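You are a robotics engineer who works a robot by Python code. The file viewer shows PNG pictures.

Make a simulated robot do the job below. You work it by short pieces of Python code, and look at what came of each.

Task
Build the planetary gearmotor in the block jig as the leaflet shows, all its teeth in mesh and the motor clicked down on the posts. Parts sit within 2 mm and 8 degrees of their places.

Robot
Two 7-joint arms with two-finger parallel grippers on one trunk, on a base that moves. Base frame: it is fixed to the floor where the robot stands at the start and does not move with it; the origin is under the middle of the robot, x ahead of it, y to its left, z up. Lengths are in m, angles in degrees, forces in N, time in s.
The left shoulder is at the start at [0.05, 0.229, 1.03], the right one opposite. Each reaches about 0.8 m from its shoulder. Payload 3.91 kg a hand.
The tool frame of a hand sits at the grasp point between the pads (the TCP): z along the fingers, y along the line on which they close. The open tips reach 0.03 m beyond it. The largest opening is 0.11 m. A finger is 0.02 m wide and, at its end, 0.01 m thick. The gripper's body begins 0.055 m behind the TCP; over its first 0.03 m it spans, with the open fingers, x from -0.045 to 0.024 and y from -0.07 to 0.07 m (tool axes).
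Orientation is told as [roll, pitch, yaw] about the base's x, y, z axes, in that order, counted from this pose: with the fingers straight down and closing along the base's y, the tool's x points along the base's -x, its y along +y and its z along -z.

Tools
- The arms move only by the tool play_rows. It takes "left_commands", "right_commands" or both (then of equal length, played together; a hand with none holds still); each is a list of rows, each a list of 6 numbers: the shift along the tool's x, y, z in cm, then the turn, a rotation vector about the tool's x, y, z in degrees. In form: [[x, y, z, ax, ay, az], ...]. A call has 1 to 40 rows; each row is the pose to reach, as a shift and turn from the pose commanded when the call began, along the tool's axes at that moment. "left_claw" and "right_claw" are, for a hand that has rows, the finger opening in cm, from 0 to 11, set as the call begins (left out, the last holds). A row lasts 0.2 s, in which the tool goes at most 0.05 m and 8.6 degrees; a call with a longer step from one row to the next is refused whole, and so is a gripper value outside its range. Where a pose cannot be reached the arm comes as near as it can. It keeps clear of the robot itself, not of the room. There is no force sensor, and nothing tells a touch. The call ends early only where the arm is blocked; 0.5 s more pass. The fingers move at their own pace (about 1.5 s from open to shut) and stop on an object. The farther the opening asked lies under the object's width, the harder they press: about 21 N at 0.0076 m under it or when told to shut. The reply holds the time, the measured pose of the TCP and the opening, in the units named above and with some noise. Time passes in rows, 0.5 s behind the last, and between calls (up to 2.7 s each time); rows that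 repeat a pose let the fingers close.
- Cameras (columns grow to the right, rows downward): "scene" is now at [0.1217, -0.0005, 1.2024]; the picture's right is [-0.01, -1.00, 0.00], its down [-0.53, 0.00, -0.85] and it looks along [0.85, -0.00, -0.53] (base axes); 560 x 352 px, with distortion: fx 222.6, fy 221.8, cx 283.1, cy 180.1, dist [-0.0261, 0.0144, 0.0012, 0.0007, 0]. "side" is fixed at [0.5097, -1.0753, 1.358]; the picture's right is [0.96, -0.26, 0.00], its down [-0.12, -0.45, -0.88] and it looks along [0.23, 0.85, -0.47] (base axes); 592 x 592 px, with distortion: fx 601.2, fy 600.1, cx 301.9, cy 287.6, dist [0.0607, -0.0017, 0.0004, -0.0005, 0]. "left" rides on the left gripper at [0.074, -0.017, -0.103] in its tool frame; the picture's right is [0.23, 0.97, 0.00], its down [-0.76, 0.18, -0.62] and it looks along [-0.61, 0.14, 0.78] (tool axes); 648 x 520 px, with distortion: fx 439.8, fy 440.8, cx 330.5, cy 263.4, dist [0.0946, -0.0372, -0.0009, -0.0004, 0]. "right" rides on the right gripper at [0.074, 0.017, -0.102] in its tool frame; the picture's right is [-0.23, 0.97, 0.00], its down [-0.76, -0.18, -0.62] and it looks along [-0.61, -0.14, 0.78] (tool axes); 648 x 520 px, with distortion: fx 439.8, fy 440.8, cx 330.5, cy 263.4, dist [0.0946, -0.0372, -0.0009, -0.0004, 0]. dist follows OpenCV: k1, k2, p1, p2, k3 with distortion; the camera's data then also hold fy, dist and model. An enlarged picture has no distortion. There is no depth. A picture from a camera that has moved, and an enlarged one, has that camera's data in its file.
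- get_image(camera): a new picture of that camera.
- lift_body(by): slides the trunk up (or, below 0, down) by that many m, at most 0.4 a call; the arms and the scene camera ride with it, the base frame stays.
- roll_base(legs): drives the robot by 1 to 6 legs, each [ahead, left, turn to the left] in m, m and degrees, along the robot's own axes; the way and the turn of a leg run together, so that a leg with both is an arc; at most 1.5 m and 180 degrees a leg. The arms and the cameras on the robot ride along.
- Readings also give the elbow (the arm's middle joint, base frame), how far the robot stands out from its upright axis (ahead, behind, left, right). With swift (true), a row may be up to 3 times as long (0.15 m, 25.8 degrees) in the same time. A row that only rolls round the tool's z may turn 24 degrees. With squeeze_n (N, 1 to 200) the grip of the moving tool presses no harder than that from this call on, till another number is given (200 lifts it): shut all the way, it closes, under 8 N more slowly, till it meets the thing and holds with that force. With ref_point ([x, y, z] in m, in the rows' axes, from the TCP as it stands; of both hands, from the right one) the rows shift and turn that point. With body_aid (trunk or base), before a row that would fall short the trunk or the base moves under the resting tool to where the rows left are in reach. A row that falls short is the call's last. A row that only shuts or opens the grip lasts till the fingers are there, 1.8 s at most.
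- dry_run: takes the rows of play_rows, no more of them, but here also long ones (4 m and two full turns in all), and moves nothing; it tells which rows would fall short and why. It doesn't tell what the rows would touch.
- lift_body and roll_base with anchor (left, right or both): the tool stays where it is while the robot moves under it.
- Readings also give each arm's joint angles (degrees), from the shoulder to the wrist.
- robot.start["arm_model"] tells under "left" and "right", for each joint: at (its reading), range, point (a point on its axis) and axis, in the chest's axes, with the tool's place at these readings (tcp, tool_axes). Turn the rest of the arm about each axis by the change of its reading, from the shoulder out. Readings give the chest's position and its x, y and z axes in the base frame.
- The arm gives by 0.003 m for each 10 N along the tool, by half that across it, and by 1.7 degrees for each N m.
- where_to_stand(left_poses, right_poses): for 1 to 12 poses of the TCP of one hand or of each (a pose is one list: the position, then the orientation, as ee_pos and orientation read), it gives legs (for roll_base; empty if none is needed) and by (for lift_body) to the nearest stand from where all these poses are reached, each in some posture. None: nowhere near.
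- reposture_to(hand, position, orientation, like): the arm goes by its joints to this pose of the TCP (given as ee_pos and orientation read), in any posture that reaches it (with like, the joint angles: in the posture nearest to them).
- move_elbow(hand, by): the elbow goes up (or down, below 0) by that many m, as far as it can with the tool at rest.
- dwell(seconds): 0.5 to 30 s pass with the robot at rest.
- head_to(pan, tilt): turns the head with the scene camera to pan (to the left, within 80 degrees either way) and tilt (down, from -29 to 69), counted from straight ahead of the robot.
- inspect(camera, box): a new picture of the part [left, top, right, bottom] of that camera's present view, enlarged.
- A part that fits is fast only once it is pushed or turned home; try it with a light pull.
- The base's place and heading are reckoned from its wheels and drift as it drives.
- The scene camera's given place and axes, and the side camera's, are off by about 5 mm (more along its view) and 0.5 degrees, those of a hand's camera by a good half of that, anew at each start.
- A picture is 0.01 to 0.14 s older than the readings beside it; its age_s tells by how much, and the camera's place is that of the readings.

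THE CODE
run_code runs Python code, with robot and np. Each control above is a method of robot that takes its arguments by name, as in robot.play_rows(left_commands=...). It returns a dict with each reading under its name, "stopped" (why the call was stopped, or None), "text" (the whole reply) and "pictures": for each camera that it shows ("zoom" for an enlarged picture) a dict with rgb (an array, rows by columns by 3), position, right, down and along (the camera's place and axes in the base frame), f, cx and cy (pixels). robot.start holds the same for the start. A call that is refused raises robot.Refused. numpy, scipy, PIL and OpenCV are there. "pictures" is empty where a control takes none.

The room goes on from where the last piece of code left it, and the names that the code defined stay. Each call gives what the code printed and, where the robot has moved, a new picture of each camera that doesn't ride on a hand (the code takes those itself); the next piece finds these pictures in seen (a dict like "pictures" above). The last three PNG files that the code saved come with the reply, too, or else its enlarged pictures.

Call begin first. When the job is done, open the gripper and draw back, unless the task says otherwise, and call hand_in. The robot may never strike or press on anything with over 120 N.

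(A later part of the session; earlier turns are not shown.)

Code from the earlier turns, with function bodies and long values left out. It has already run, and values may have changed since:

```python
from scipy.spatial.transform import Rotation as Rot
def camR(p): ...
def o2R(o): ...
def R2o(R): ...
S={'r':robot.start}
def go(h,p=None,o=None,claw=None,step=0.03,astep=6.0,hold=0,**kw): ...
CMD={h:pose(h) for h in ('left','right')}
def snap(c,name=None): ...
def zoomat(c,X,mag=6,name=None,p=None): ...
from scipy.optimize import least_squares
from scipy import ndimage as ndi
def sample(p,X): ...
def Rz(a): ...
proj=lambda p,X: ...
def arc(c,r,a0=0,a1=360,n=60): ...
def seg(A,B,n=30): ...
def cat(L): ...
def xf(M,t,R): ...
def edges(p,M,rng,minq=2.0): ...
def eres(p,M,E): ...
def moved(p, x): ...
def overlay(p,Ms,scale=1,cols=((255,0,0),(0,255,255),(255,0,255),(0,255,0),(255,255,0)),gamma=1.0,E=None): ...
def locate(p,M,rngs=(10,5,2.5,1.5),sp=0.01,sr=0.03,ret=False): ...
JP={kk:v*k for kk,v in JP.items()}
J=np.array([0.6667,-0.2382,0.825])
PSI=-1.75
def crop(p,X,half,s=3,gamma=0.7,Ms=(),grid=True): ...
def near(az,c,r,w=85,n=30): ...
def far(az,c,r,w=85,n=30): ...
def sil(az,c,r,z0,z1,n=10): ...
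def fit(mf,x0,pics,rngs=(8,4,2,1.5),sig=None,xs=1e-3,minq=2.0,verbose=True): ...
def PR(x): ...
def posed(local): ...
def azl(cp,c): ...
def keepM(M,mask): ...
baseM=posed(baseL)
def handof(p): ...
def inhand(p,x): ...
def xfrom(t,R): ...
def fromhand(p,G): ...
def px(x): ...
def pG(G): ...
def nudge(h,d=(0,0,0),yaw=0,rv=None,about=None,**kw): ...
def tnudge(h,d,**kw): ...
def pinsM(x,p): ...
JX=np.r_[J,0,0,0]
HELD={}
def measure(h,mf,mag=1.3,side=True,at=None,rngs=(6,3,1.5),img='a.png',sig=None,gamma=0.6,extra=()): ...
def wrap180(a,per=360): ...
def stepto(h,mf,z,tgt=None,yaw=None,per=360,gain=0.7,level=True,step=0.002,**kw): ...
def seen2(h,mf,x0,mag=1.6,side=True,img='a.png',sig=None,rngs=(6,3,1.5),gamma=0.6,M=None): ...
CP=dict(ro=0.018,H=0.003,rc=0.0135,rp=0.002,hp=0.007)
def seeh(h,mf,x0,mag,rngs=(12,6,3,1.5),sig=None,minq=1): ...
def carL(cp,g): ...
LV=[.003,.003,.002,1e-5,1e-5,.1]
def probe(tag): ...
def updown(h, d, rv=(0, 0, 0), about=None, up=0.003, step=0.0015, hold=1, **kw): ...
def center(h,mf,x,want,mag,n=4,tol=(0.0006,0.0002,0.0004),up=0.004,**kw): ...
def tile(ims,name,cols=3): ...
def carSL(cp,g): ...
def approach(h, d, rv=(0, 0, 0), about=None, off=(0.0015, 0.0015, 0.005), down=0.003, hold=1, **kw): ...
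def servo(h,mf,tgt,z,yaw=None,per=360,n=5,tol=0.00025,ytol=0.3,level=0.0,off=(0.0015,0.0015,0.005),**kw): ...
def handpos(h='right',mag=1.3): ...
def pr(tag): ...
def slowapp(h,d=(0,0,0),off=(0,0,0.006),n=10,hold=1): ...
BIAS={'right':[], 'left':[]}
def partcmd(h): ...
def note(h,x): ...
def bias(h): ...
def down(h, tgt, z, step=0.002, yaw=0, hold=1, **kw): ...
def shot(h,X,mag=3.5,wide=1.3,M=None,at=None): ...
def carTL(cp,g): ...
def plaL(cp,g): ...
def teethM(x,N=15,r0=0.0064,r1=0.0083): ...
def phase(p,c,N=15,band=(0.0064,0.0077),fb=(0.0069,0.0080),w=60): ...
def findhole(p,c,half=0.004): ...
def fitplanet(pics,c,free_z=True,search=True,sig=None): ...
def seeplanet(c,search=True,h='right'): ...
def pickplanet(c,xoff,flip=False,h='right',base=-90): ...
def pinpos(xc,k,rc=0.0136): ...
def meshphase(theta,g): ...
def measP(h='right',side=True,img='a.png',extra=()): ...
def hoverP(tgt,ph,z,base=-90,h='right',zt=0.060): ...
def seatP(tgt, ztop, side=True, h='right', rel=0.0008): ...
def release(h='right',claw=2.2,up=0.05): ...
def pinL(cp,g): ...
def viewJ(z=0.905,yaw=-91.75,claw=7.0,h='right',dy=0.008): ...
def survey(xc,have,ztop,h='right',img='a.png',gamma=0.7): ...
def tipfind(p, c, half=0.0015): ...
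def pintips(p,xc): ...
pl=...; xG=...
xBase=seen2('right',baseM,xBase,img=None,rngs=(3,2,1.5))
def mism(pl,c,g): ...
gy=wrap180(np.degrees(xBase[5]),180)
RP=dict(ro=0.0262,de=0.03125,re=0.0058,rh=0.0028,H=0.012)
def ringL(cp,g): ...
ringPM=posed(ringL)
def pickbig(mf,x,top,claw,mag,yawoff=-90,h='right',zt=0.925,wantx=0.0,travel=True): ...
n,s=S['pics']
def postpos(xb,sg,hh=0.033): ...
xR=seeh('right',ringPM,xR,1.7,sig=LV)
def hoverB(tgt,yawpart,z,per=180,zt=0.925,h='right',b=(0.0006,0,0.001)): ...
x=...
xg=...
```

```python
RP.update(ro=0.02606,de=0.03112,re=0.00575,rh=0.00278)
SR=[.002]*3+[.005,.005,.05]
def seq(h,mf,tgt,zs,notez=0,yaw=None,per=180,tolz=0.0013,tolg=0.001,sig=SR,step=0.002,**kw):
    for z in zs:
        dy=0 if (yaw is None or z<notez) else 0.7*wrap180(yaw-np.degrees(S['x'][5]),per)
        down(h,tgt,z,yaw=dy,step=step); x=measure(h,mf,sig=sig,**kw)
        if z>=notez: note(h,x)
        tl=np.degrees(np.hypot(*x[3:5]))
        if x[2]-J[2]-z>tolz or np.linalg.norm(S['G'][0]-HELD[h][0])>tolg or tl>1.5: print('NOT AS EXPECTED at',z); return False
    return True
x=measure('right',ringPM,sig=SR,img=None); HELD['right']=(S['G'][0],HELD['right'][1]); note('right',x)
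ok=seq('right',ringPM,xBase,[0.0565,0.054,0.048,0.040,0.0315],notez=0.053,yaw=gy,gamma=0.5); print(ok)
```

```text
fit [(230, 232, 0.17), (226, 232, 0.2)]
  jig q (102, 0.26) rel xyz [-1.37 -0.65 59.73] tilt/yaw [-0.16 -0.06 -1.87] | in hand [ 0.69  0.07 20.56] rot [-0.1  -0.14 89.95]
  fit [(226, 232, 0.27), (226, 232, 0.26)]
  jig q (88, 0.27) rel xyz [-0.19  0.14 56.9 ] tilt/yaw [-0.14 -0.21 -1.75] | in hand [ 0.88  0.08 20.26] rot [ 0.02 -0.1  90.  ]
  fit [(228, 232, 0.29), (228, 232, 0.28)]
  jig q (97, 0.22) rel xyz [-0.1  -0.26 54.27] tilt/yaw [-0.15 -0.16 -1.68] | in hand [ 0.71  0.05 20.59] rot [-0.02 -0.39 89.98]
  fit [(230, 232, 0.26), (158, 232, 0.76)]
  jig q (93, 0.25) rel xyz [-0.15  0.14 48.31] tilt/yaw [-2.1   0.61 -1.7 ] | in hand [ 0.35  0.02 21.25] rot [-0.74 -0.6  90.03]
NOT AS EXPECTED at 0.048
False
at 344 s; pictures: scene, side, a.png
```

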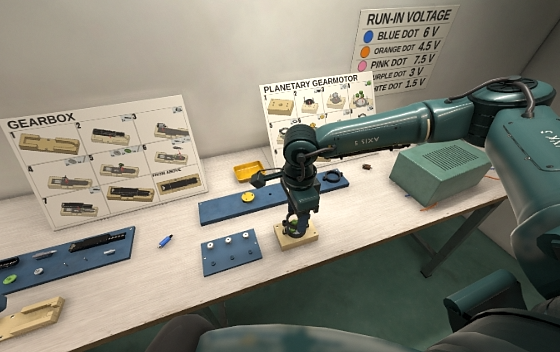

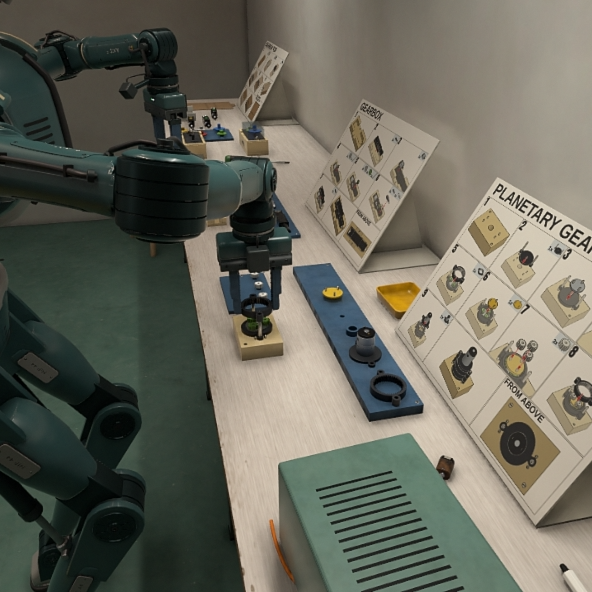

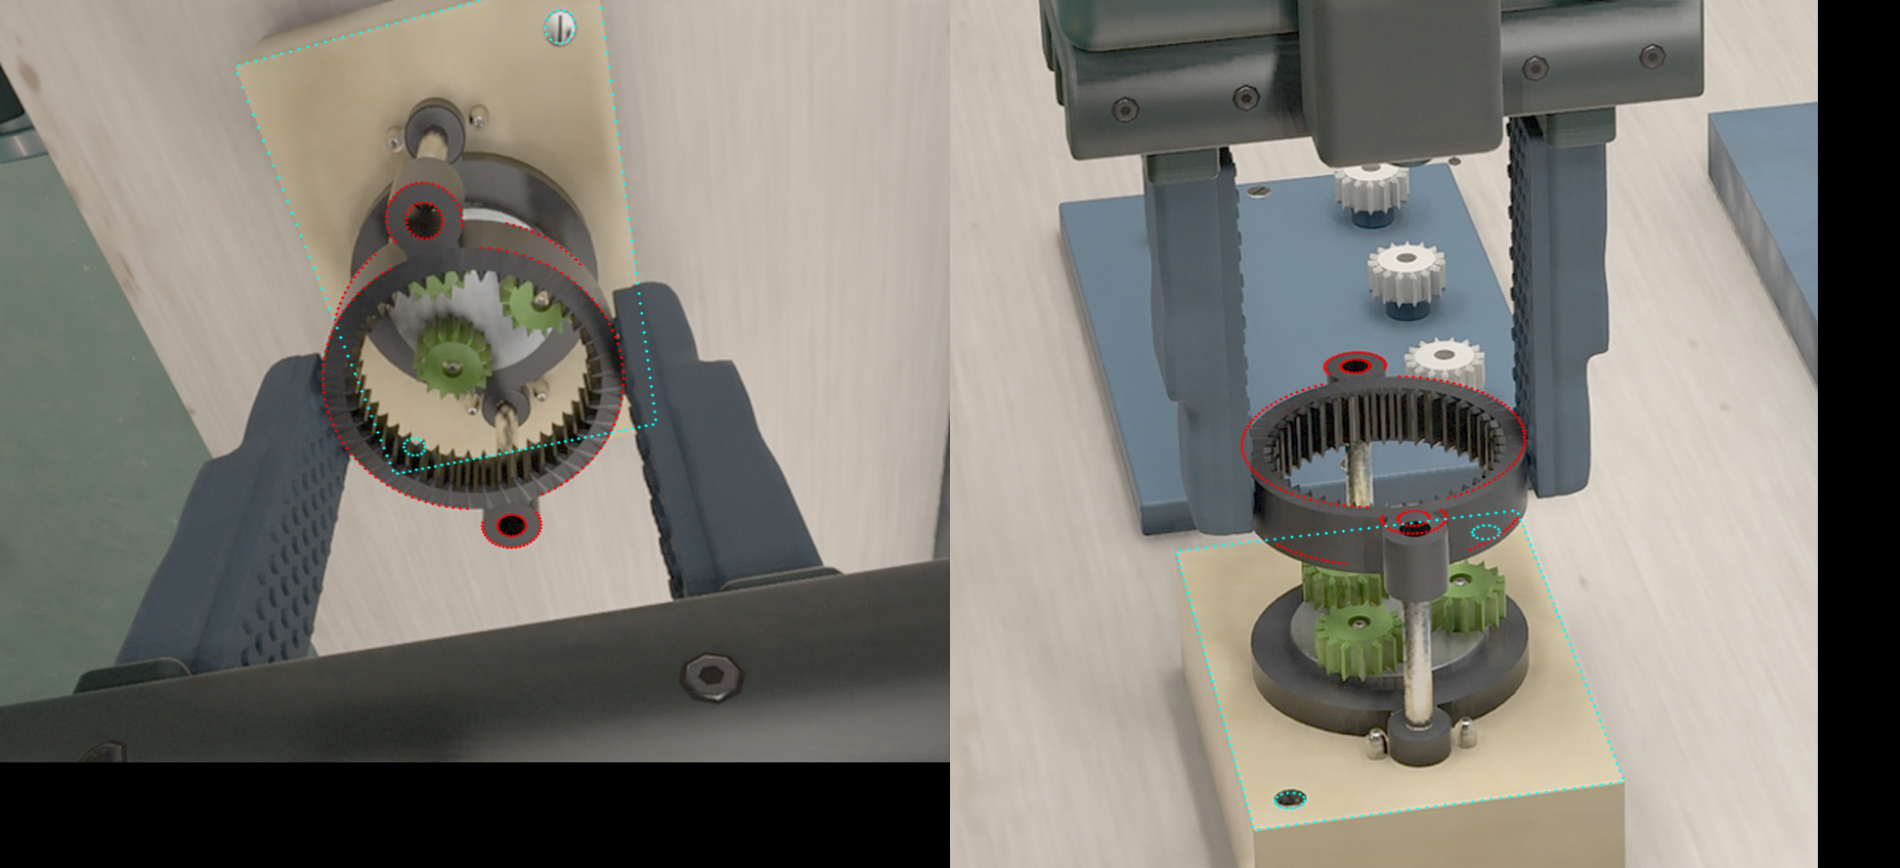

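```python
def jigfull(p,T=0.025):
    a,b=JP['a'],JP['b']; C=np.array([(b,a,0),(-b,a,0),(-b,-a,0),(b,-a,0)]); cp=Rz(PSI).T@(np.array(p['position'])-J)
    L=[];IN=[]
    for i in range(4):
        A,B=C[i],C[(i+1)%4]; nrm=(A+B)/np.linalg.norm(A+B); M=seg(A,B,50); L.append(M); IN.append(M[0]-nrm*0.0018)
    for sg in (1,-1):
        c=np.array([sg*JP['sx'],sg*JP['sy'],0.0003]); M=arc(c,JP['sr'],n=14); L.append(M); IN.append(c+(M[0]-c)*1.5)
    M=xf(cat(L),J,Rz(PSI)); IN=np.vstack(IN)@Rz(PSI).T+J
    col=sample(p,IN); tan=(col[:,0]-col[:,2])/(col.sum(1)+1); ok=np.nan_to_num(tan)>0.085
    ok&=np.nan_to_num(col[:,0]>=col[:,1])
    ok=ndi.binary_erosion(ok,iterations=1,border_value=1)
    return keepM(M,ok)
def lockcam(p,M=None,rngs=(8,4,2,1.5),sp=0.001,sr=0.003):
    q=locate(p,jigfull(p),rngs=rngs[:2],sp=0.001,sr=0.0004); x0=(q['position'],camR(q)); M=jigfull(q)
    x=np.r_[q['position']-p['position'],Rot.from_matrix(camR(q)@camR(p).T).as_rotvec()]
    for rng in (2,1.5):
        E=edges(moved(p,x),M,rng)
        s=least_squares(lambda x:np.r_[eres(moved(p,x),M,E),x[:3]/0.002,x[3:]/0.002],x,loss='cauchy',f_scale=0.4,x_scale=[1e-3]*3+[1e-2]*3); x=s.x
    q=moved(p,x); q['M']=M; q['q']=(int((np.abs(s.fun[:-6])<0.7).sum()),round(float(np.median(np.abs(s.fun[:-6]))),2),np.round(np.degrees(np.linalg.norm(x[3:])),2).item()); return q
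def measure(h,mf,mag=1.25,side=True,at=None,rngs=(6,3,1.5),img='a.png',sig=None,gamma=0.6,extra=()):
    p=snap(h); x0=fromhand(p,HELD[h]); z=zoomat(h,J+[0,0,0.008] if at is None else at,mag,p=p)
    zl=lockcam(z); x0=fromhand(zl,HELD[h]); pics=[zl]
    if side: s=zoomat('side',x0[:3],6); pics.append(s)
    x=fit(mf,x0,pics,rngs=rngs,sig=[.002]*3+[.02,.02,.05] if sig is None else sig,minq=1)
    G=inhand(zl,x); print('  jig q',zl['q'],'rel',px(x-JX),'|',pG(G))
    if img: tile([overlay(q,[mf(x,q),zl['M']]+list(extra),1.5,gamma=gamma) for q in pics],img)
    S['pics']=pics; S['x']=x; S['G']=G
    return x
x=measure('right',ringPM,sig=SR,gamma=0.5)
```

```text
fit [(229, 232, 0.2), (223, 232, 0.15)]
  jig q (104, 0.23, 0.33) rel xyz [-0.1  -1.01 47.8 ] tilt/yaw [-0.05 -0.06 -1.76] | in hand [ 0.63  0.05 20.7 ] rot [-0.07 -0.36 90.01]
at 344 s; pictures: a.png
```

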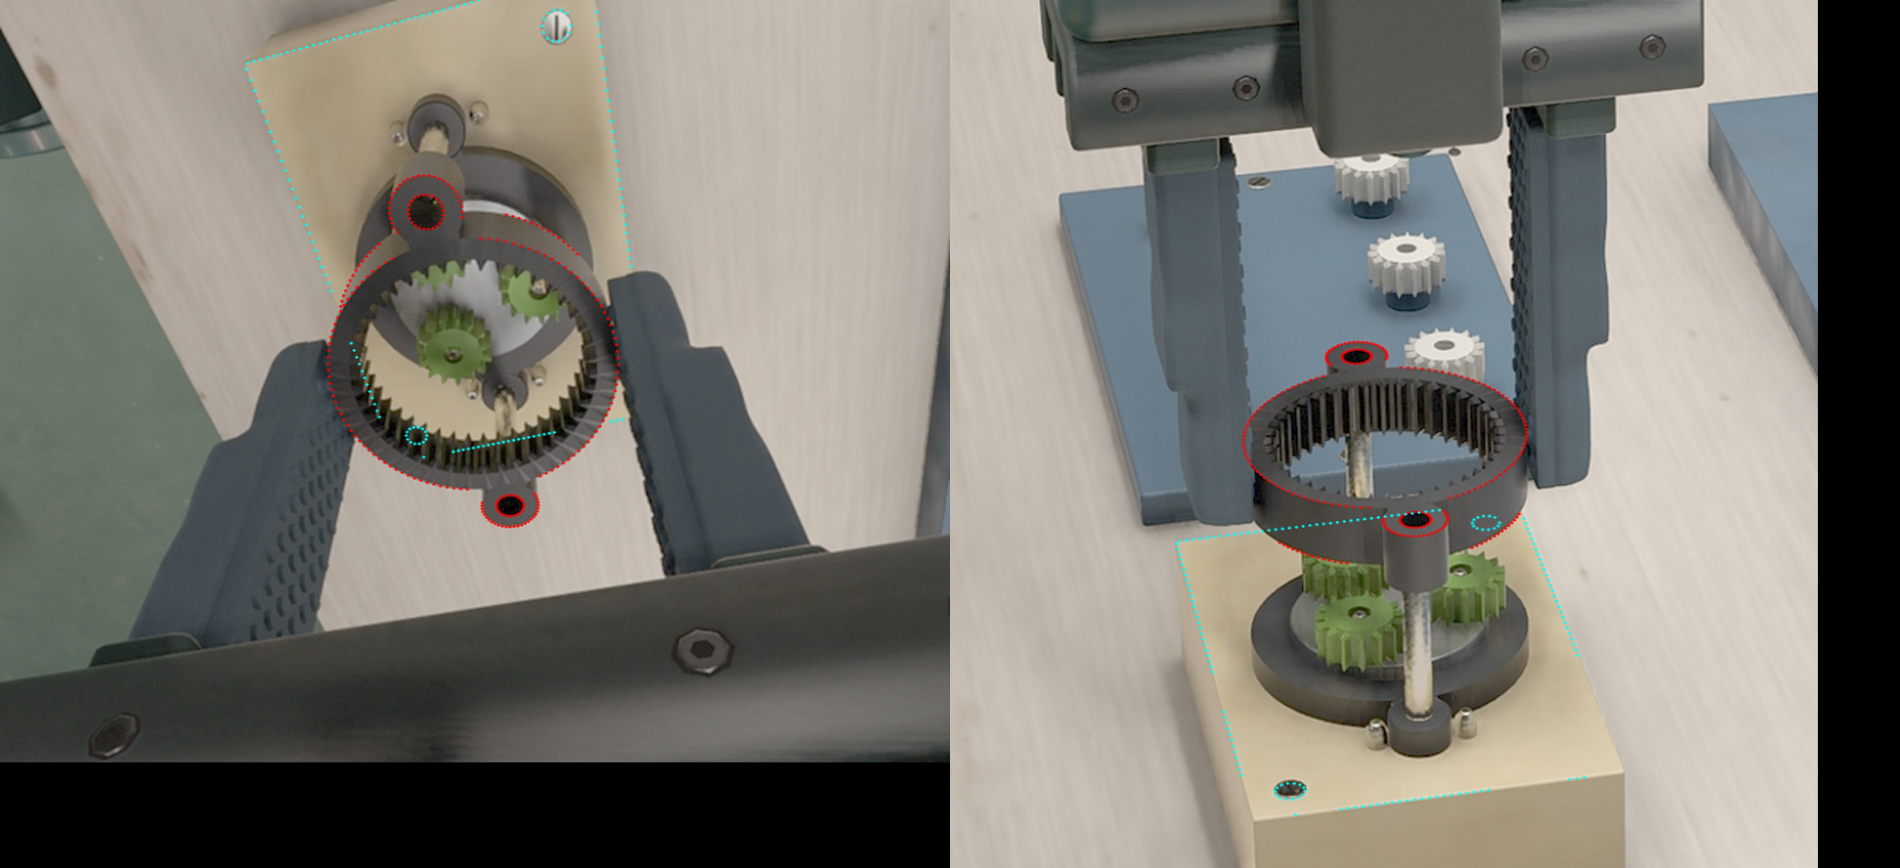

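```python
def jigfull(p,T=0.025):
    a,b=JP['a'],JP['b']; C=np.array([(b,a,0),(-b,a,0),(-b,-a,0),(b,-a,0)])
    L=[];IN=[]
    for i in range(4):
        A,B=C[i],C[(i+1)%4]; nrm=(A+B)/np.linalg.norm(A+B); M=seg(A,B,50); L.append(M); IN.append(M[0]-nrm*0.0018)
    for sg in (1,-1):
        c=np.array([sg*JP['sx'],sg*JP['sy'],0.0003]); M=arc(c,JP['sr'],n=14); L.append(M); IN.append(c+(M[0]-c)*1.5)
    M=xf(cat(L),J,Rz(PSI)); IN=np.vstack(IN)@Rz(PSI).T+J
    col=np.nan_to_num(sample(p,IN)); tan=(col[:,0]-col[:,2])/(col.sum(1)+1); ok=(tan>0.085)&(col[:,0]>=col[:,1])
    ok&=col.sum(1)>0.5*np.percentile(col[ok].sum(1),80)
    return keepM(M,ndi.binary_erosion(ok,iterations=1,border_value=1))
note('right',x)
T0=J+np.array([-0.0002,-0.0004,0])
ok=seq('right',ringPM,T0,[0.040,0.0315,0.027],notez=0.031,gamma=0.5); print(ok)
```

```text
fit [(231, 232, 0.16), (220, 232, 0.21)]
  jig q (86, 0.15, 0.15) rel xyz [-0.13 -0.7  39.15] tilt/yaw [-0.13 -0.06 -1.7 ] | in hand [ 0.69  0.09 20.59] rot [-0.09 -0.15 89.98]
  fit [(226, 232, 0.24), (223, 232, 0.18)]
  jig q (108, 0.16, 0.08) rel xyz [-0.23 -0.7  31.19] tilt/yaw [-0.05 -0.01 -1.73] | in hand [ 0.78  0.13 20.43] rot [-0.14 -0.07 89.97]
  fit [(227, 232, 0.24), (223, 232, 0.2)]
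  jig q (128, 0.14, 0.11) rel xyz [-0.3  -0.62 27.27] tilt/yaw [-0.07 -0.07 -1.75] | in hand [ 0.78  0.15 20.42] rot [-0.1  -0.05 89.91]
True
at 347 s; pictures: scene, side, a.png
```

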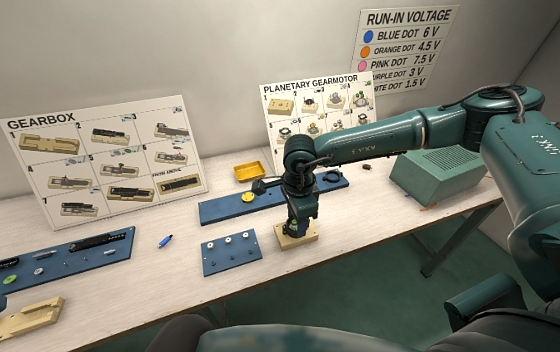

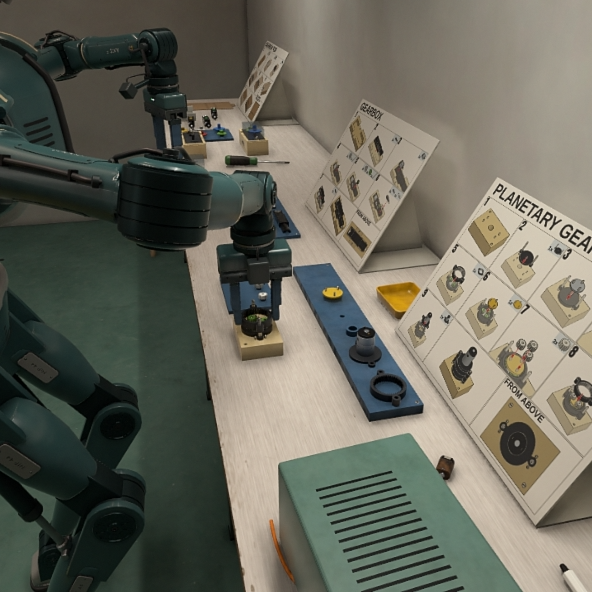

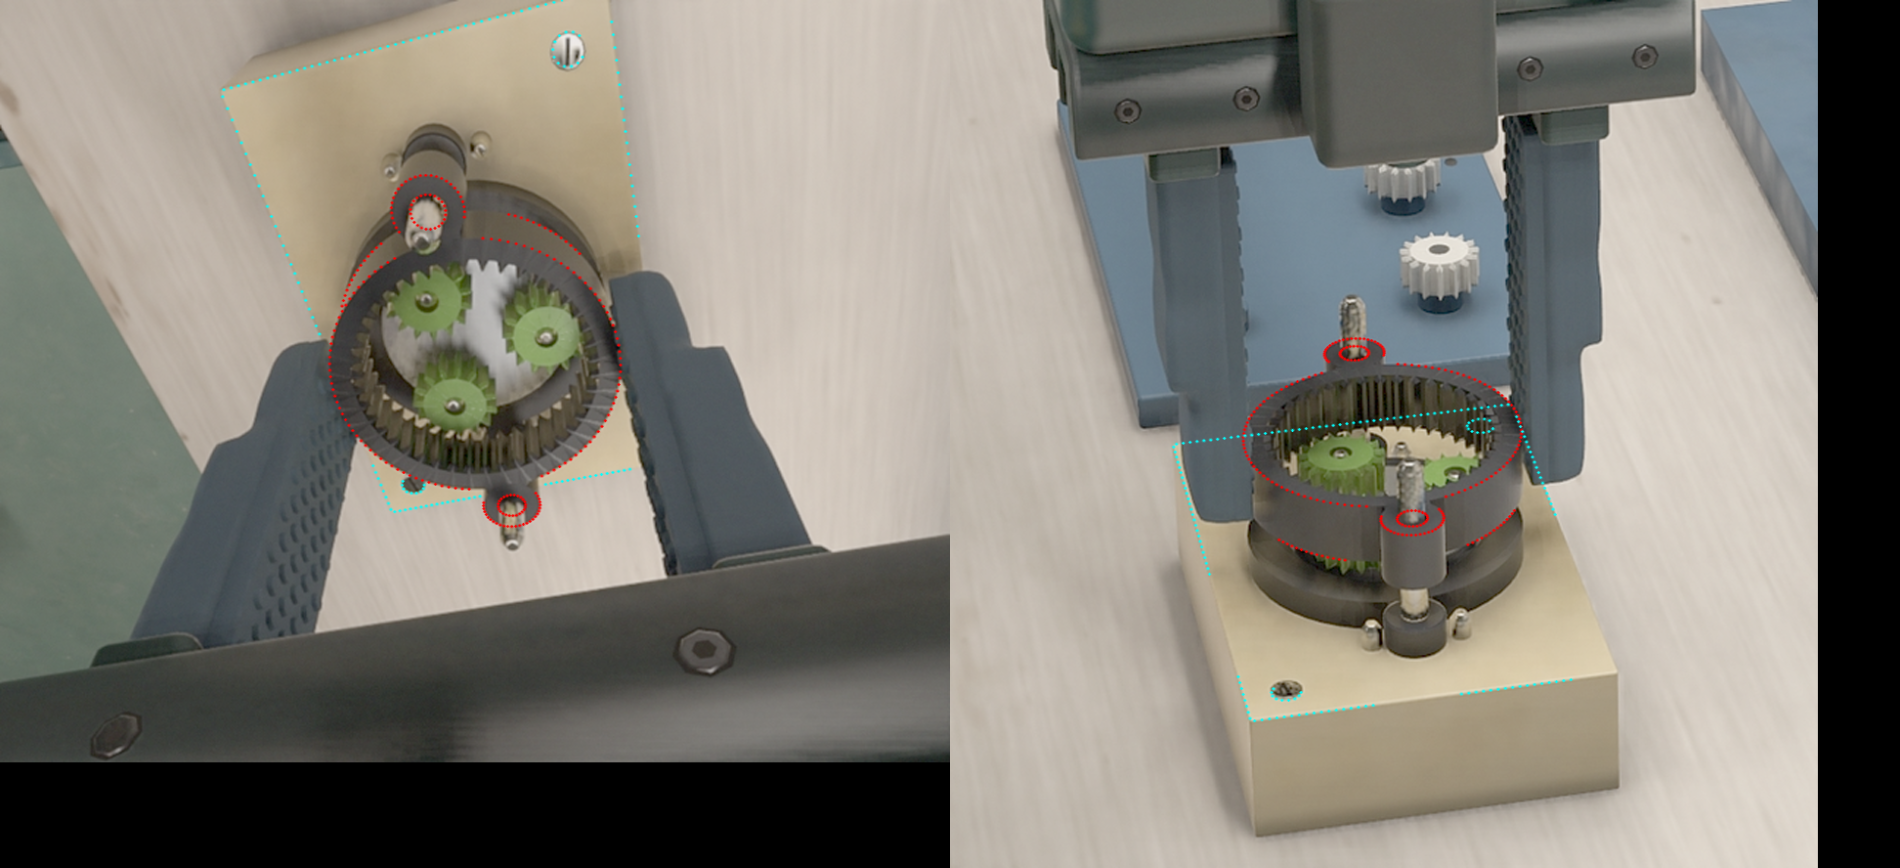

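```python
ok=seq('right',ringPM,T0,[0.023,0.0184],notez=1,gamma=0.5,img=None); print(ok)
if ok:
    release(claw=6.4); viewJ(z=0.912)
    x0=S['x'].copy(); x0[2]=J[2]+0.0183
    xR1=seen2('right',ringPM,x0,img=None,rngs=(4,2,1.5))
    xG[:2]=xR1[:2]; xG[5]=np.radians(-3)
    xG,pl=survey(xG,[0,1,2],0.0173,gamma=0.55); print('mismatch',mism(pl,xR1,np.degrees(xR1[5])))
```

```text
fit [(228, 232, 0.23), (221, 232, 0.18)]
  jig q (141, 0.17, 0.14) rel xyz [ 0.08 -0.36 23.07] tilt/yaw [-0.11 -0.1  -1.7 ] | in hand [ 0.75  0.1  20.49] rot [-0.1  -0.16 89.94]
  fit [(223, 232, 0.21), (217, 232, 0.26)]
  jig q (146, 0.13, 0.2) rel xyz [ 0.29 -0.41 18.27] tilt/yaw [-0.11 -0.11 -1.7 ] | in hand [ 0.7   0.11 20.49] rot [-0.1  -0.18 89.94]
True
  fit [(227, 232, 0.26), (222, 232, 0.27)]
  jig q (211, 0.12, 0.36) rel xyz [ 0.31 -0.57 18.37] tilt/yaw [-0.14 -0.05 -1.7 ] []
 planet 0 xyz [13.53 -1.66 17.46] tilt/yaw [-0.1  -0.06  3.  ] [3.  8.5 3.5]
 planet 1 xyz [-5.91 11.04 17.43] tilt/yaw [ 0.08 -0.02 -2.  ] [-2.   9.9  3.4]
 planet 2 xyz [ -7.38 -12.05  17.5 ] tilt/yaw [-0.29  0.1   2.25] [2.2 2.3 3.3]
 radii [13.4703 13.3487 13.4207]
 carrier xyz [ 0.08 -0.89  9.2 ] tilt/yaw [ 0.    0.   -3.46]
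mismatch [np.float64(-0.7), np.float64(-0.6), np.float64(0.2)]
at 353 s; pictures: scene, side, a.png
```

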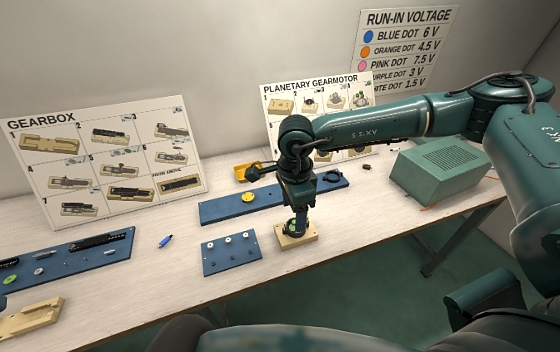

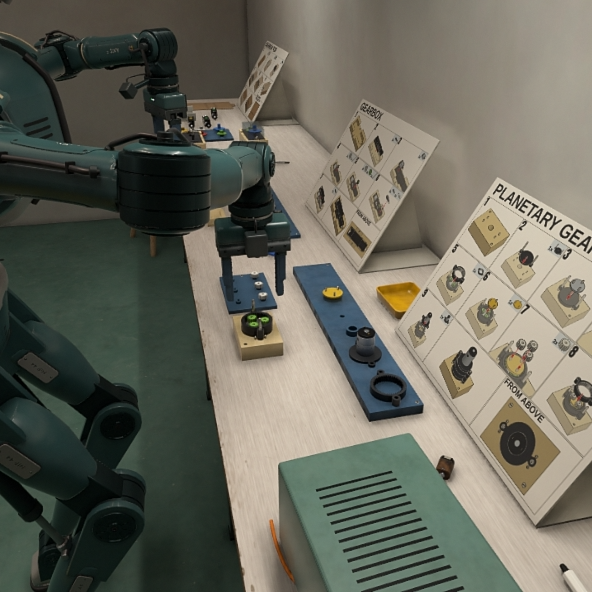

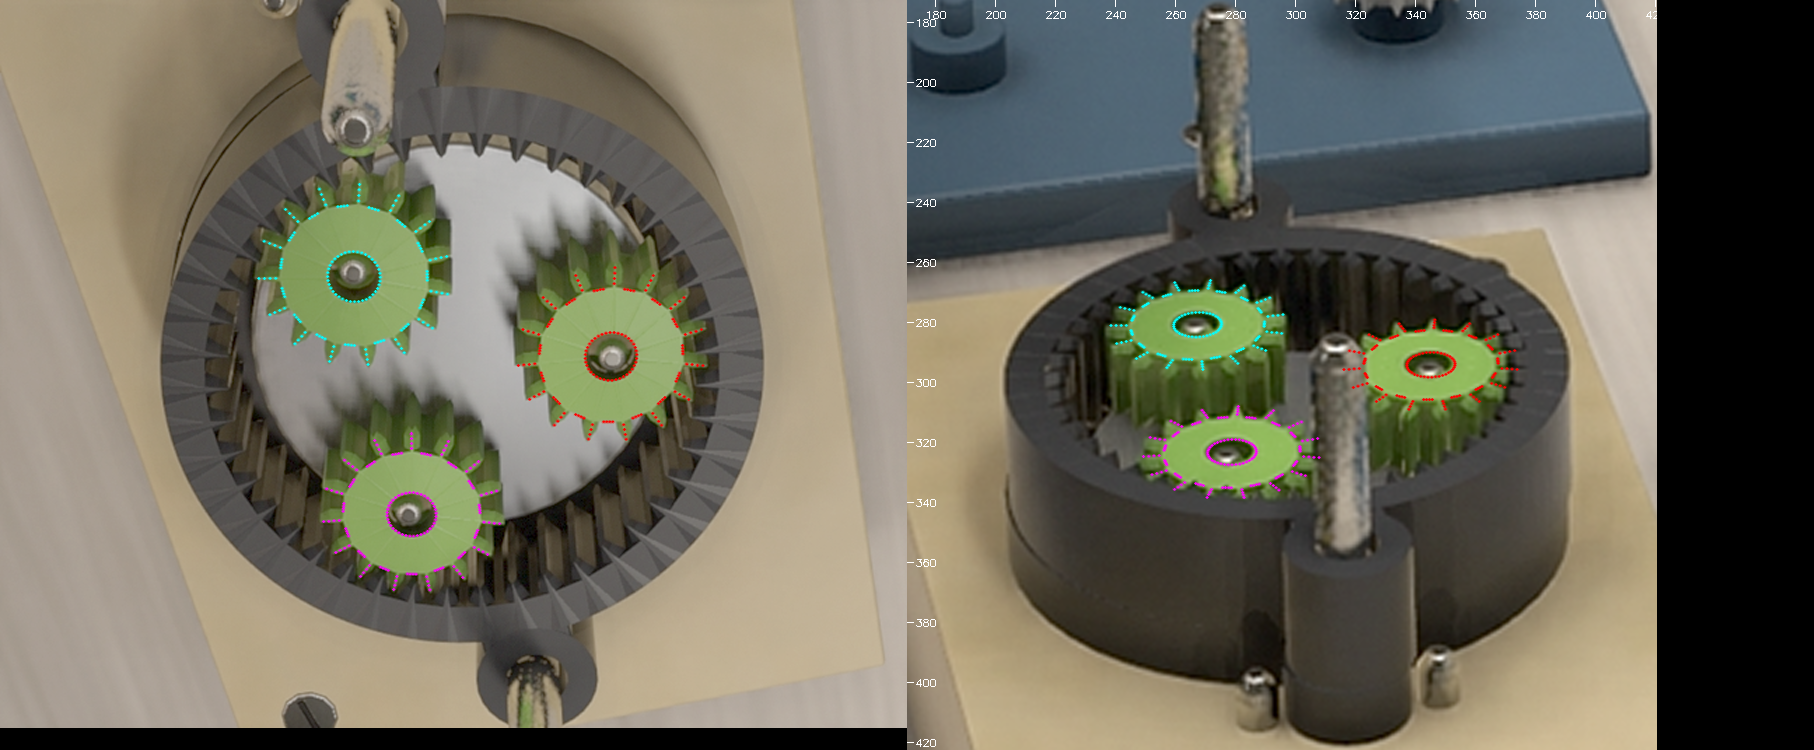

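```python
def sunphase(pl,c):
    v=[]
    for k,x in pl.items():
        th=np.degrees(np.arctan2(x[1]-c[1],x[0]-c[0])); v.append(wrap180(th+1.25*wrap180(th-np.degrees(x[5]),24),30))
    m=np.degrees(np.angle(np.exp(1j*np.radians(np.array(v)*12)).sum()))/12; return m,np.round(v,1)
CS=(xG[:3]+xR1[:3])/2; SIG1,v=sunphase(pl,CS); print(SIG1,v,(CS-J)*1000)
def yelL(cp,g):
    P=dict(CP); P.update(dict(zip(['ro','H','rc','rp'],g))); o=np.zeros(3); az=azl(cp,o)
    L=[far(az,o,P['ro'],90,60),near(az,o-[0,0,P['H']],P['ro'],80,50)]
    for k in range(3):
        e=Rz(120*k)@np.array([P['rc'],0,0]); a=azl(cp,e); L+=[sil(a,e,P['rp'],0.001,0.0048,8),arc(e+[0,0,0.0076],0.0007,n=8)]
    return cat(L)
yelM=posed(yelL); CP['rc']=0.0136
xY=np.r_[0.8262,-0.1520,0.8260,0,0,np.radians(28.25)]
go('right',[CMD['right'][0][0],CMD['right'][0][1],0.925],quiet=True)
go('right',[xY[0],xY[1],0.92],[0,0,-61.75],claw=4.8,quiet=True); go('right',[xY[0],xY[1],xY[2]+0.042],step=0.012,hold=1)
xY=seeh('right',yelM,xY,3,sig=LV,rngs=(16,8,4,2)); z=S['z']
s=zoomat('side',xY[:3],6)
tile([overlay(z,[yelM(xY,z)],1.3,gamma=0.8),crop(s,xY[:3]-[0,0,0.006],0.025,5,0.45)],'a.png')
```

```text
-9.583866428918794 [-12.7  -3.3 -11.3] [ 0.1926 -0.7295 13.7848]
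right t=357.5 [ 0.8272 -0.1513  0.8697] [-0.2, -0.1, -61.5] w 0.0478 err mm [1.  0.7 1.7]
   xyz [ 827.32 -152.1   828.41] tilt/yaw [ 0.   -0.   26.57] in hand [-0.75 -0.14 40.87] rot [ 0.18  0.05 88.01]
at 358 s; pictures: scene, side, a.png
```

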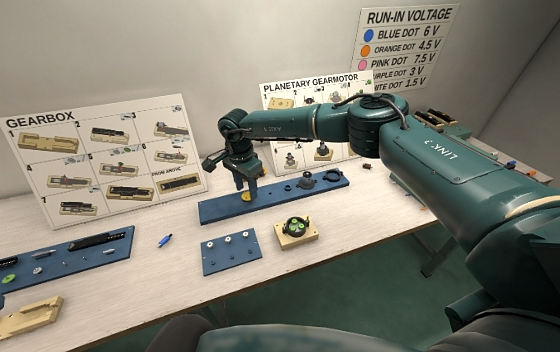

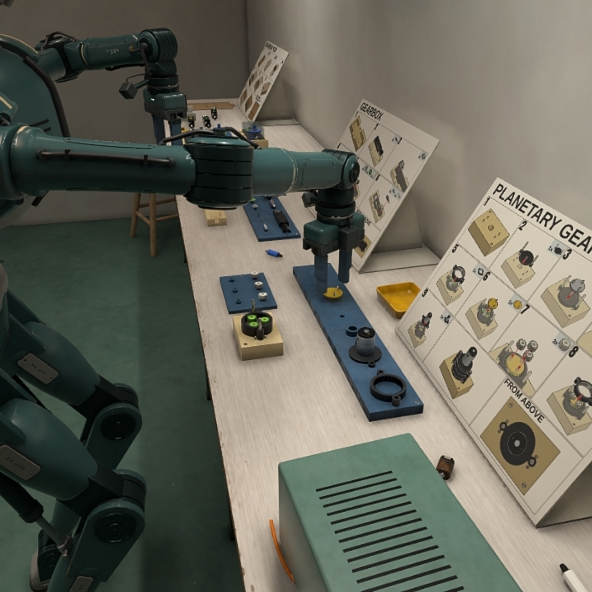

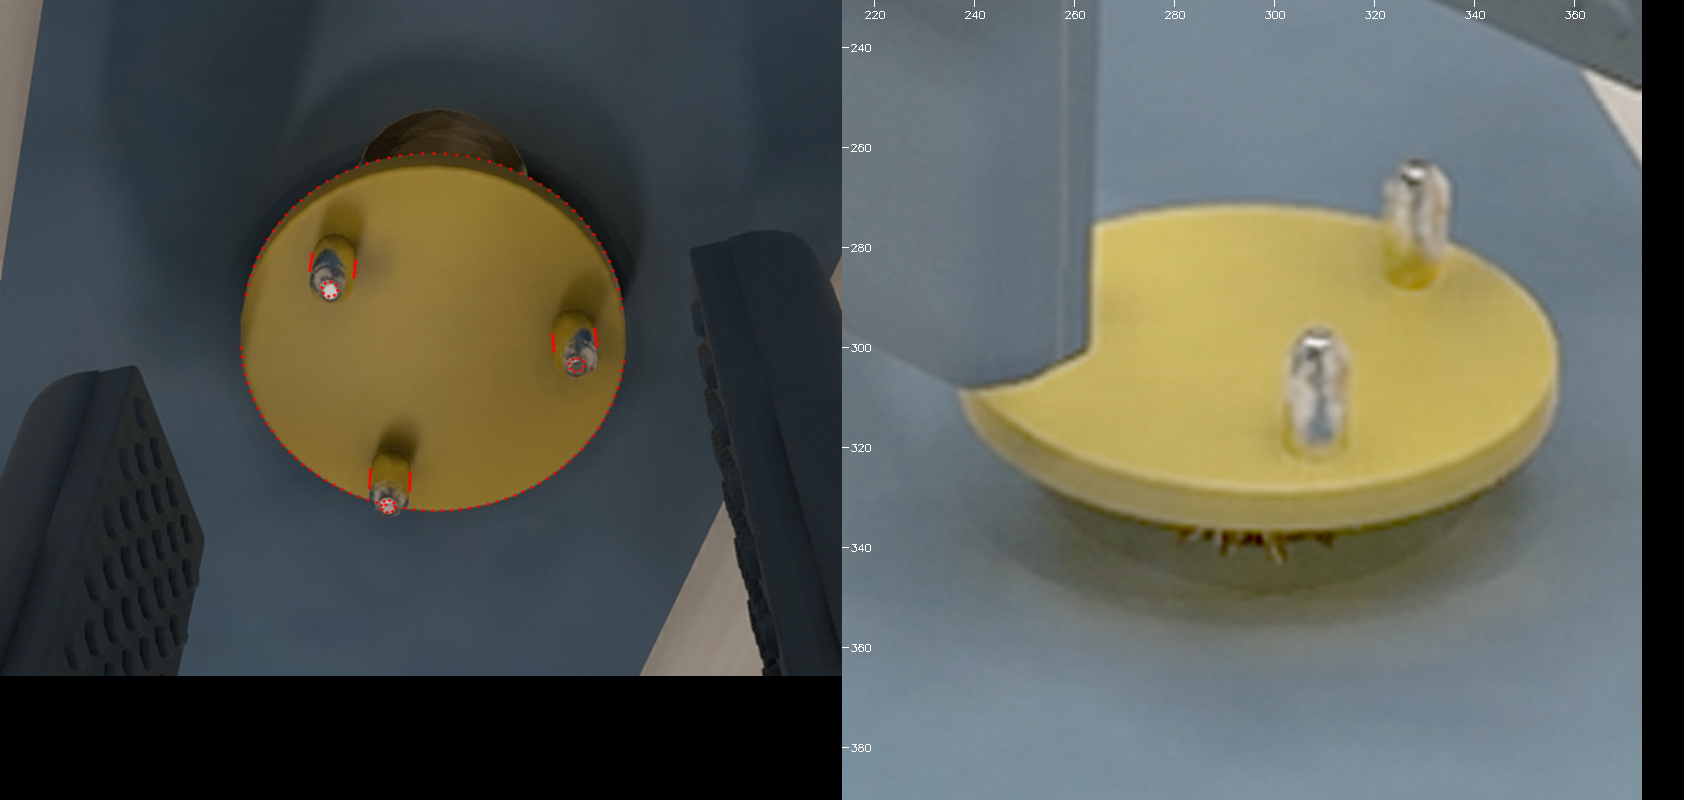

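```python
CPY=dict(ro=0.01855)
def yelL(cp,g):
    P=dict(CP); P.update(CPY); P.update(dict(zip(['ro','H','rc','rp'],g))); o=np.zeros(3); az=azl(cp,o)
    L=[far(az,o,P['ro'],90,60),near(az,o-[0,0,P['H']],P['ro'],80,50)]
    for k in range(3):
        e=Rz(120*k)@np.array([P['rc'],0,0]); a=azl(cp,e); L+=[sil(a,e,P['rp'],0.001,0.0048,8),arc(e+[0,0,0.0076],0.0007,n=8)]
    return cat(L)
yelM=posed(yelL)
xY=pickbig(yelM,xY,0.0262,4.8,3,travel=False)
go('right',claw=0,hold=5,squeeze_n=15); xY=seeh('right',yelM,xY,3,sig=LV,rngs=(8,4,2)); HELD['right']=S['G']
nudge('right',[0,0,0.012],step=0.003,quiet=True); go('right',[CMD['right'][0][0],CMD['right'][0][1],0.92],quiet=True)
hoverB(CS,SIG1,0.050,per=120,zt=0.92); print(R2o(CMD['right'][1]))
x=measure('right',yelM,sig=SR,img=None)
xg=fit(yelM,np.r_[x,0.01855,0.0029,0.0136,0.002],S['pics'],rngs=(3,2,1.5),sig=SR+[.001]*4,minq=1); print(px(xg[:6]-JX),xg[6:]*1000)
def sunM(x,zb,r=0.007): return xf(cat([seg(Rz(30*k)@[r,0,-zb],Rz(30*k)@[r,0,-zb+0.002],3) for k in range(12)]),x[:3],PR(x))
zl,s=S['pics']
tile([overlay(zl,[yelM(x,zl),zl['M']],1.2),crop(s,x[:3]-[0,0,0.006],0.025,5,0.5,[sunM(x,0.011)])],'a.png')
```

```text
xyz [ 827.41 -152.47  827.7 ] tilt/yaw [ 0.   -0.   26.63] in hand [-1.12 -0.24 41.59] rot [ 0.18  0.05 88.07]
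[86.5, 14.1, -103.1, 58.8, -85.7, 76.3, -73.6]
   xyz [ 826.36 -153.43  827.61] tilt/yaw [ 0.  -0.  26.6] in hand [ 0.5  -0.02 32.57] rot [ 0.17  0.16 88.  ]
   xyz [ 826.14 -152.65  828.02] tilt/yaw [ 0.   -0.   26.72] in hand [ 1.26 -0.66 25.98] rot [ 0.1   0.15 88.04]
   xyz [ 826.99 -152.73  827.71] tilt/yaw [ 0.  -0.  26.7] in hand [ 0.45  0.01 25.97] rot [ 0.06  0.08 88.07]
right t=361.8 [ 0.8267 -0.1524  0.8539] [0.0, -0.1, -61.5] w 0.0357 err mm [ 1.  -0.   0.7]
   xyz [ 827.16 -152.58  827.67] tilt/yaw [ 0.   -0.   26.78] in hand [ 0.56  0.13 26.11] rot [ 0.05  0.09 88.15]
[  0.       0.     -97.7289]
  fit [(176, 182, 0.37), (179, 182, 0.35)]
  jig q (110, 0.12, 0.03) rel xyz [ 0.06 -1.15 48.67] tilt/yaw [-0.52 -0.65 -9.08] | in hand [ 0.77  0.09 26.04] rot [ 0.61 -0.15 88.48]
  fit [(178, 182, 0.32), (180, 182, 0.19)]
xyz [ 0.03 -1.21 48.61] tilt/yaw [-0.22 -0.63 -9.56] [18.5045  2.6971 13.5051  1.8657]
at 367 s; pictures: scene, side, a.png
```

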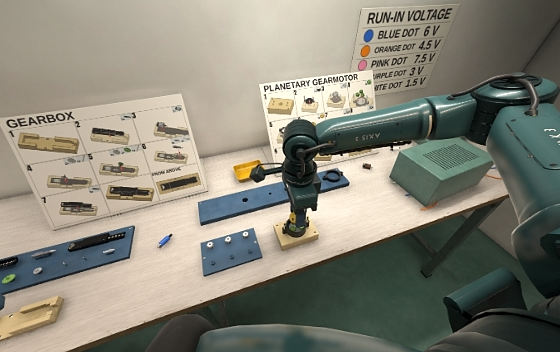

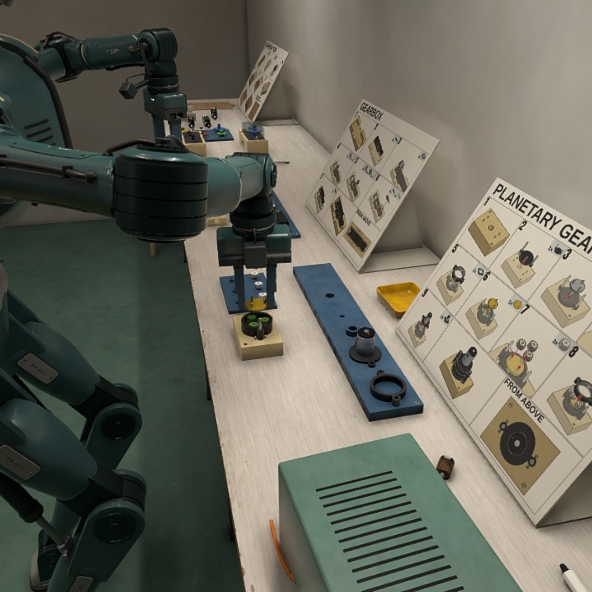

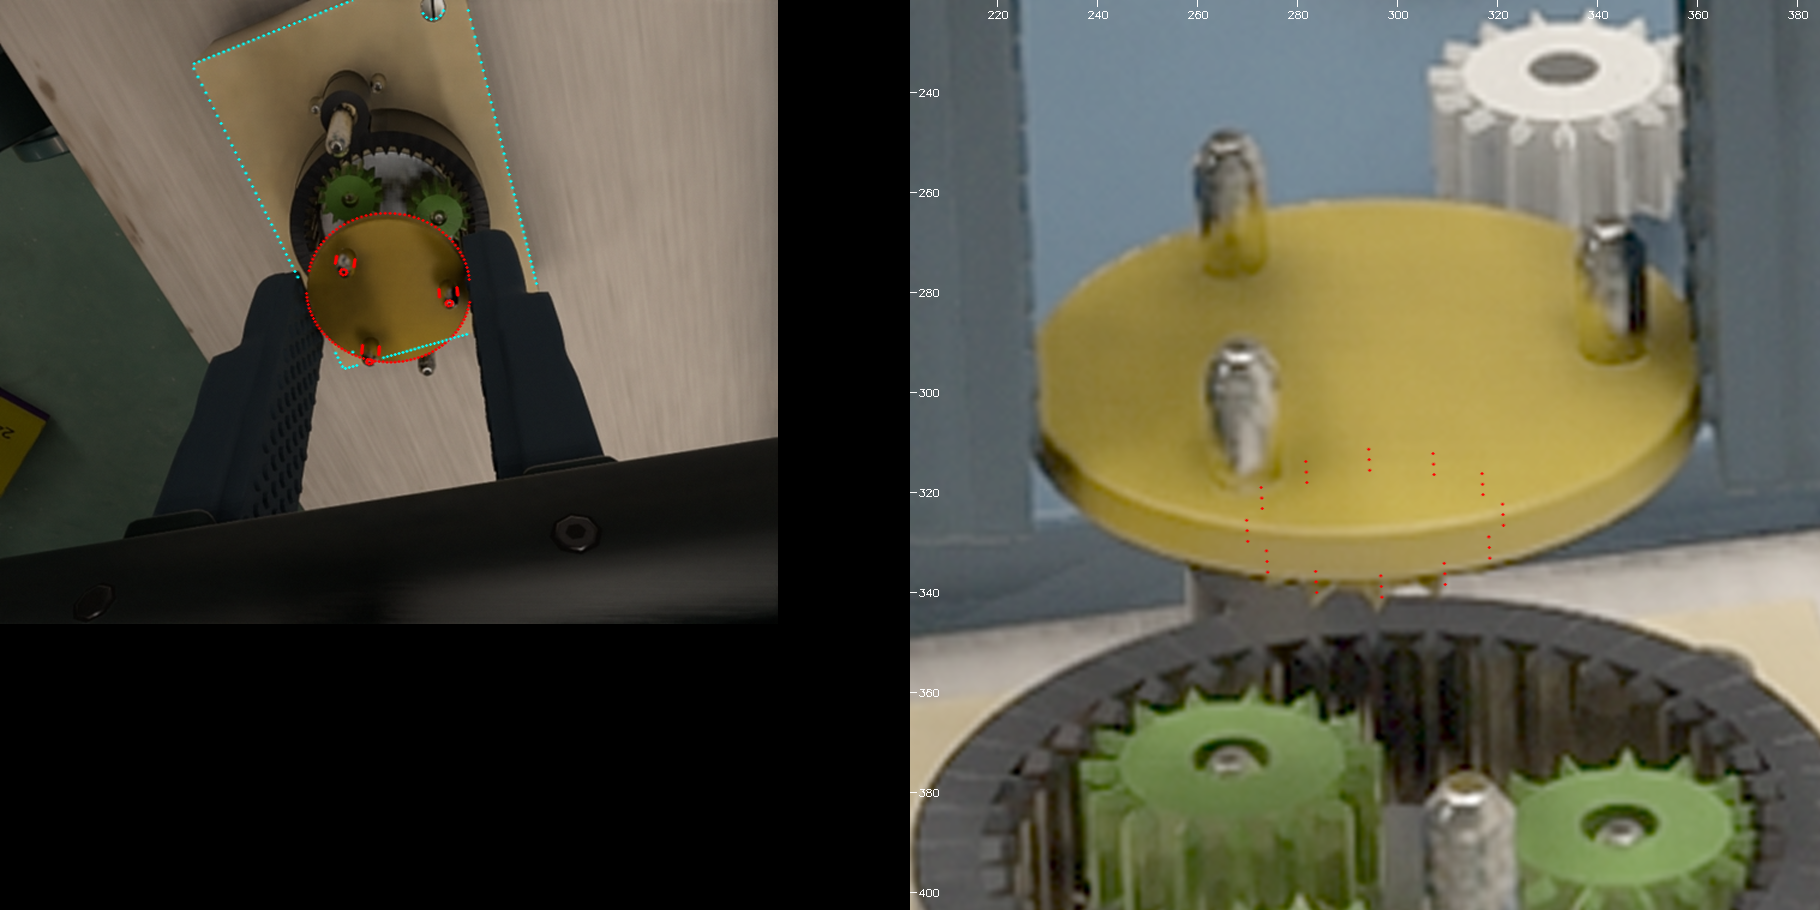

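```python
import inspect as _i
_jf=jigfull
def jigfull(p):
    a,b=JP['a'],JP['b']; C=np.array([(b,a,0),(-b,a,0),(-b,-a,0),(b,-a,0)])
    L=[];IN=[]
    for i in range(4):
        A,B=C[i],C[(i+1)%4]; nrm=(A+B)/np.linalg.norm(A+B); M=seg(A,B,50); L.append(M); IN.append(M[0]-nrm*0.0018)
    for sg in (1,-1):
        c=np.array([sg*JP['sx'],sg*JP['sy'],0.0003]); M=arc(c,JP['sr'],n=14); L.append(M); IN.append(c+(M[0]-c)*1.5)
    M=xf(cat(L),J,Rz(PSI)); IN=np.vstack(IN)@Rz(PSI).T+J
    col=np.nan_to_num(sample(p,IN)); tan=(col[:,0]-col[:,2])/(col.sum(1)+1); ok=(tan>0.085)&(tan<0.33)&(col[:,0]>=col[:,1])
    ok&=col.sum(1)>0.5*np.percentile(col[ok].sum(1),80)
    return keepM(M,ndi.binary_erosion(ok,iterations=1,border_value=1))
CPY.update(ro=0.0185,H=0.0027,rc=0.01352,rp=0.0019)
x=measure('right',yelM,sig=SR,img=None); HELD['right']=S['G']; note('right',x)
ok=seq('right',yelM,CS,[0.038,0.034,0.0315,0.027],notez=0.031,yaw=SIG1,per=120); print(ok)
```

```text
fit [(177, 182, 0.32), (177, 182, 0.21)]
  jig q (109, 0.12, 0.04) rel xyz [ 0.04 -1.25 48.6 ] tilt/yaw [-0.21 -0.56 -9.51] | in hand [ 0.67  0.08 26.16] rot [ 0.48  0.14 88.05]
  fit [(174, 182, 0.3), (178, 182, 0.24)]
  jig q (142, 0.12, 0.16) rel xyz [ 0.41 -0.05 37.87] tilt/yaw [-0.28 -0.56 -9.33] | in hand [ 0.85  0.1  25.9 ] rot [ 0.46  0.24 88.3 ]
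  fit [(178, 182, 0.31), (180, 182, 0.23)]
  jig q (136, 0.11, 0.08) rel xyz [ 0.21 -0.9  35.25] tilt/yaw [-0.25 -0.5  -9.39] | in hand [ 0.83  0.06 25.96] rot [ 0.39  0.18 88.21]
  fit [(179, 182, 0.36), (176, 182, 0.26)]
  jig q (139, 0.14, 0.05) rel xyz [ 0.05 -0.95 31.39] tilt/yaw [-0.12 -0.51 -9.85] | in hand [ 0.83  0.07 25.92] rot [ 0.43  0.28 88.23]
  fit [(179, 182, 0.37), (175, 182, 0.37)]
  jig q (138, 0.13, 0.01) rel xyz [ 0.25 -0.41 26.55] tilt/yaw [-0.24 -0.43 -9.82] | in hand [ 0.75  0.09 25.96] rot [ 0.37  0.13 88.27]
True
at 371 s; pictures: scene, side, a.png
```

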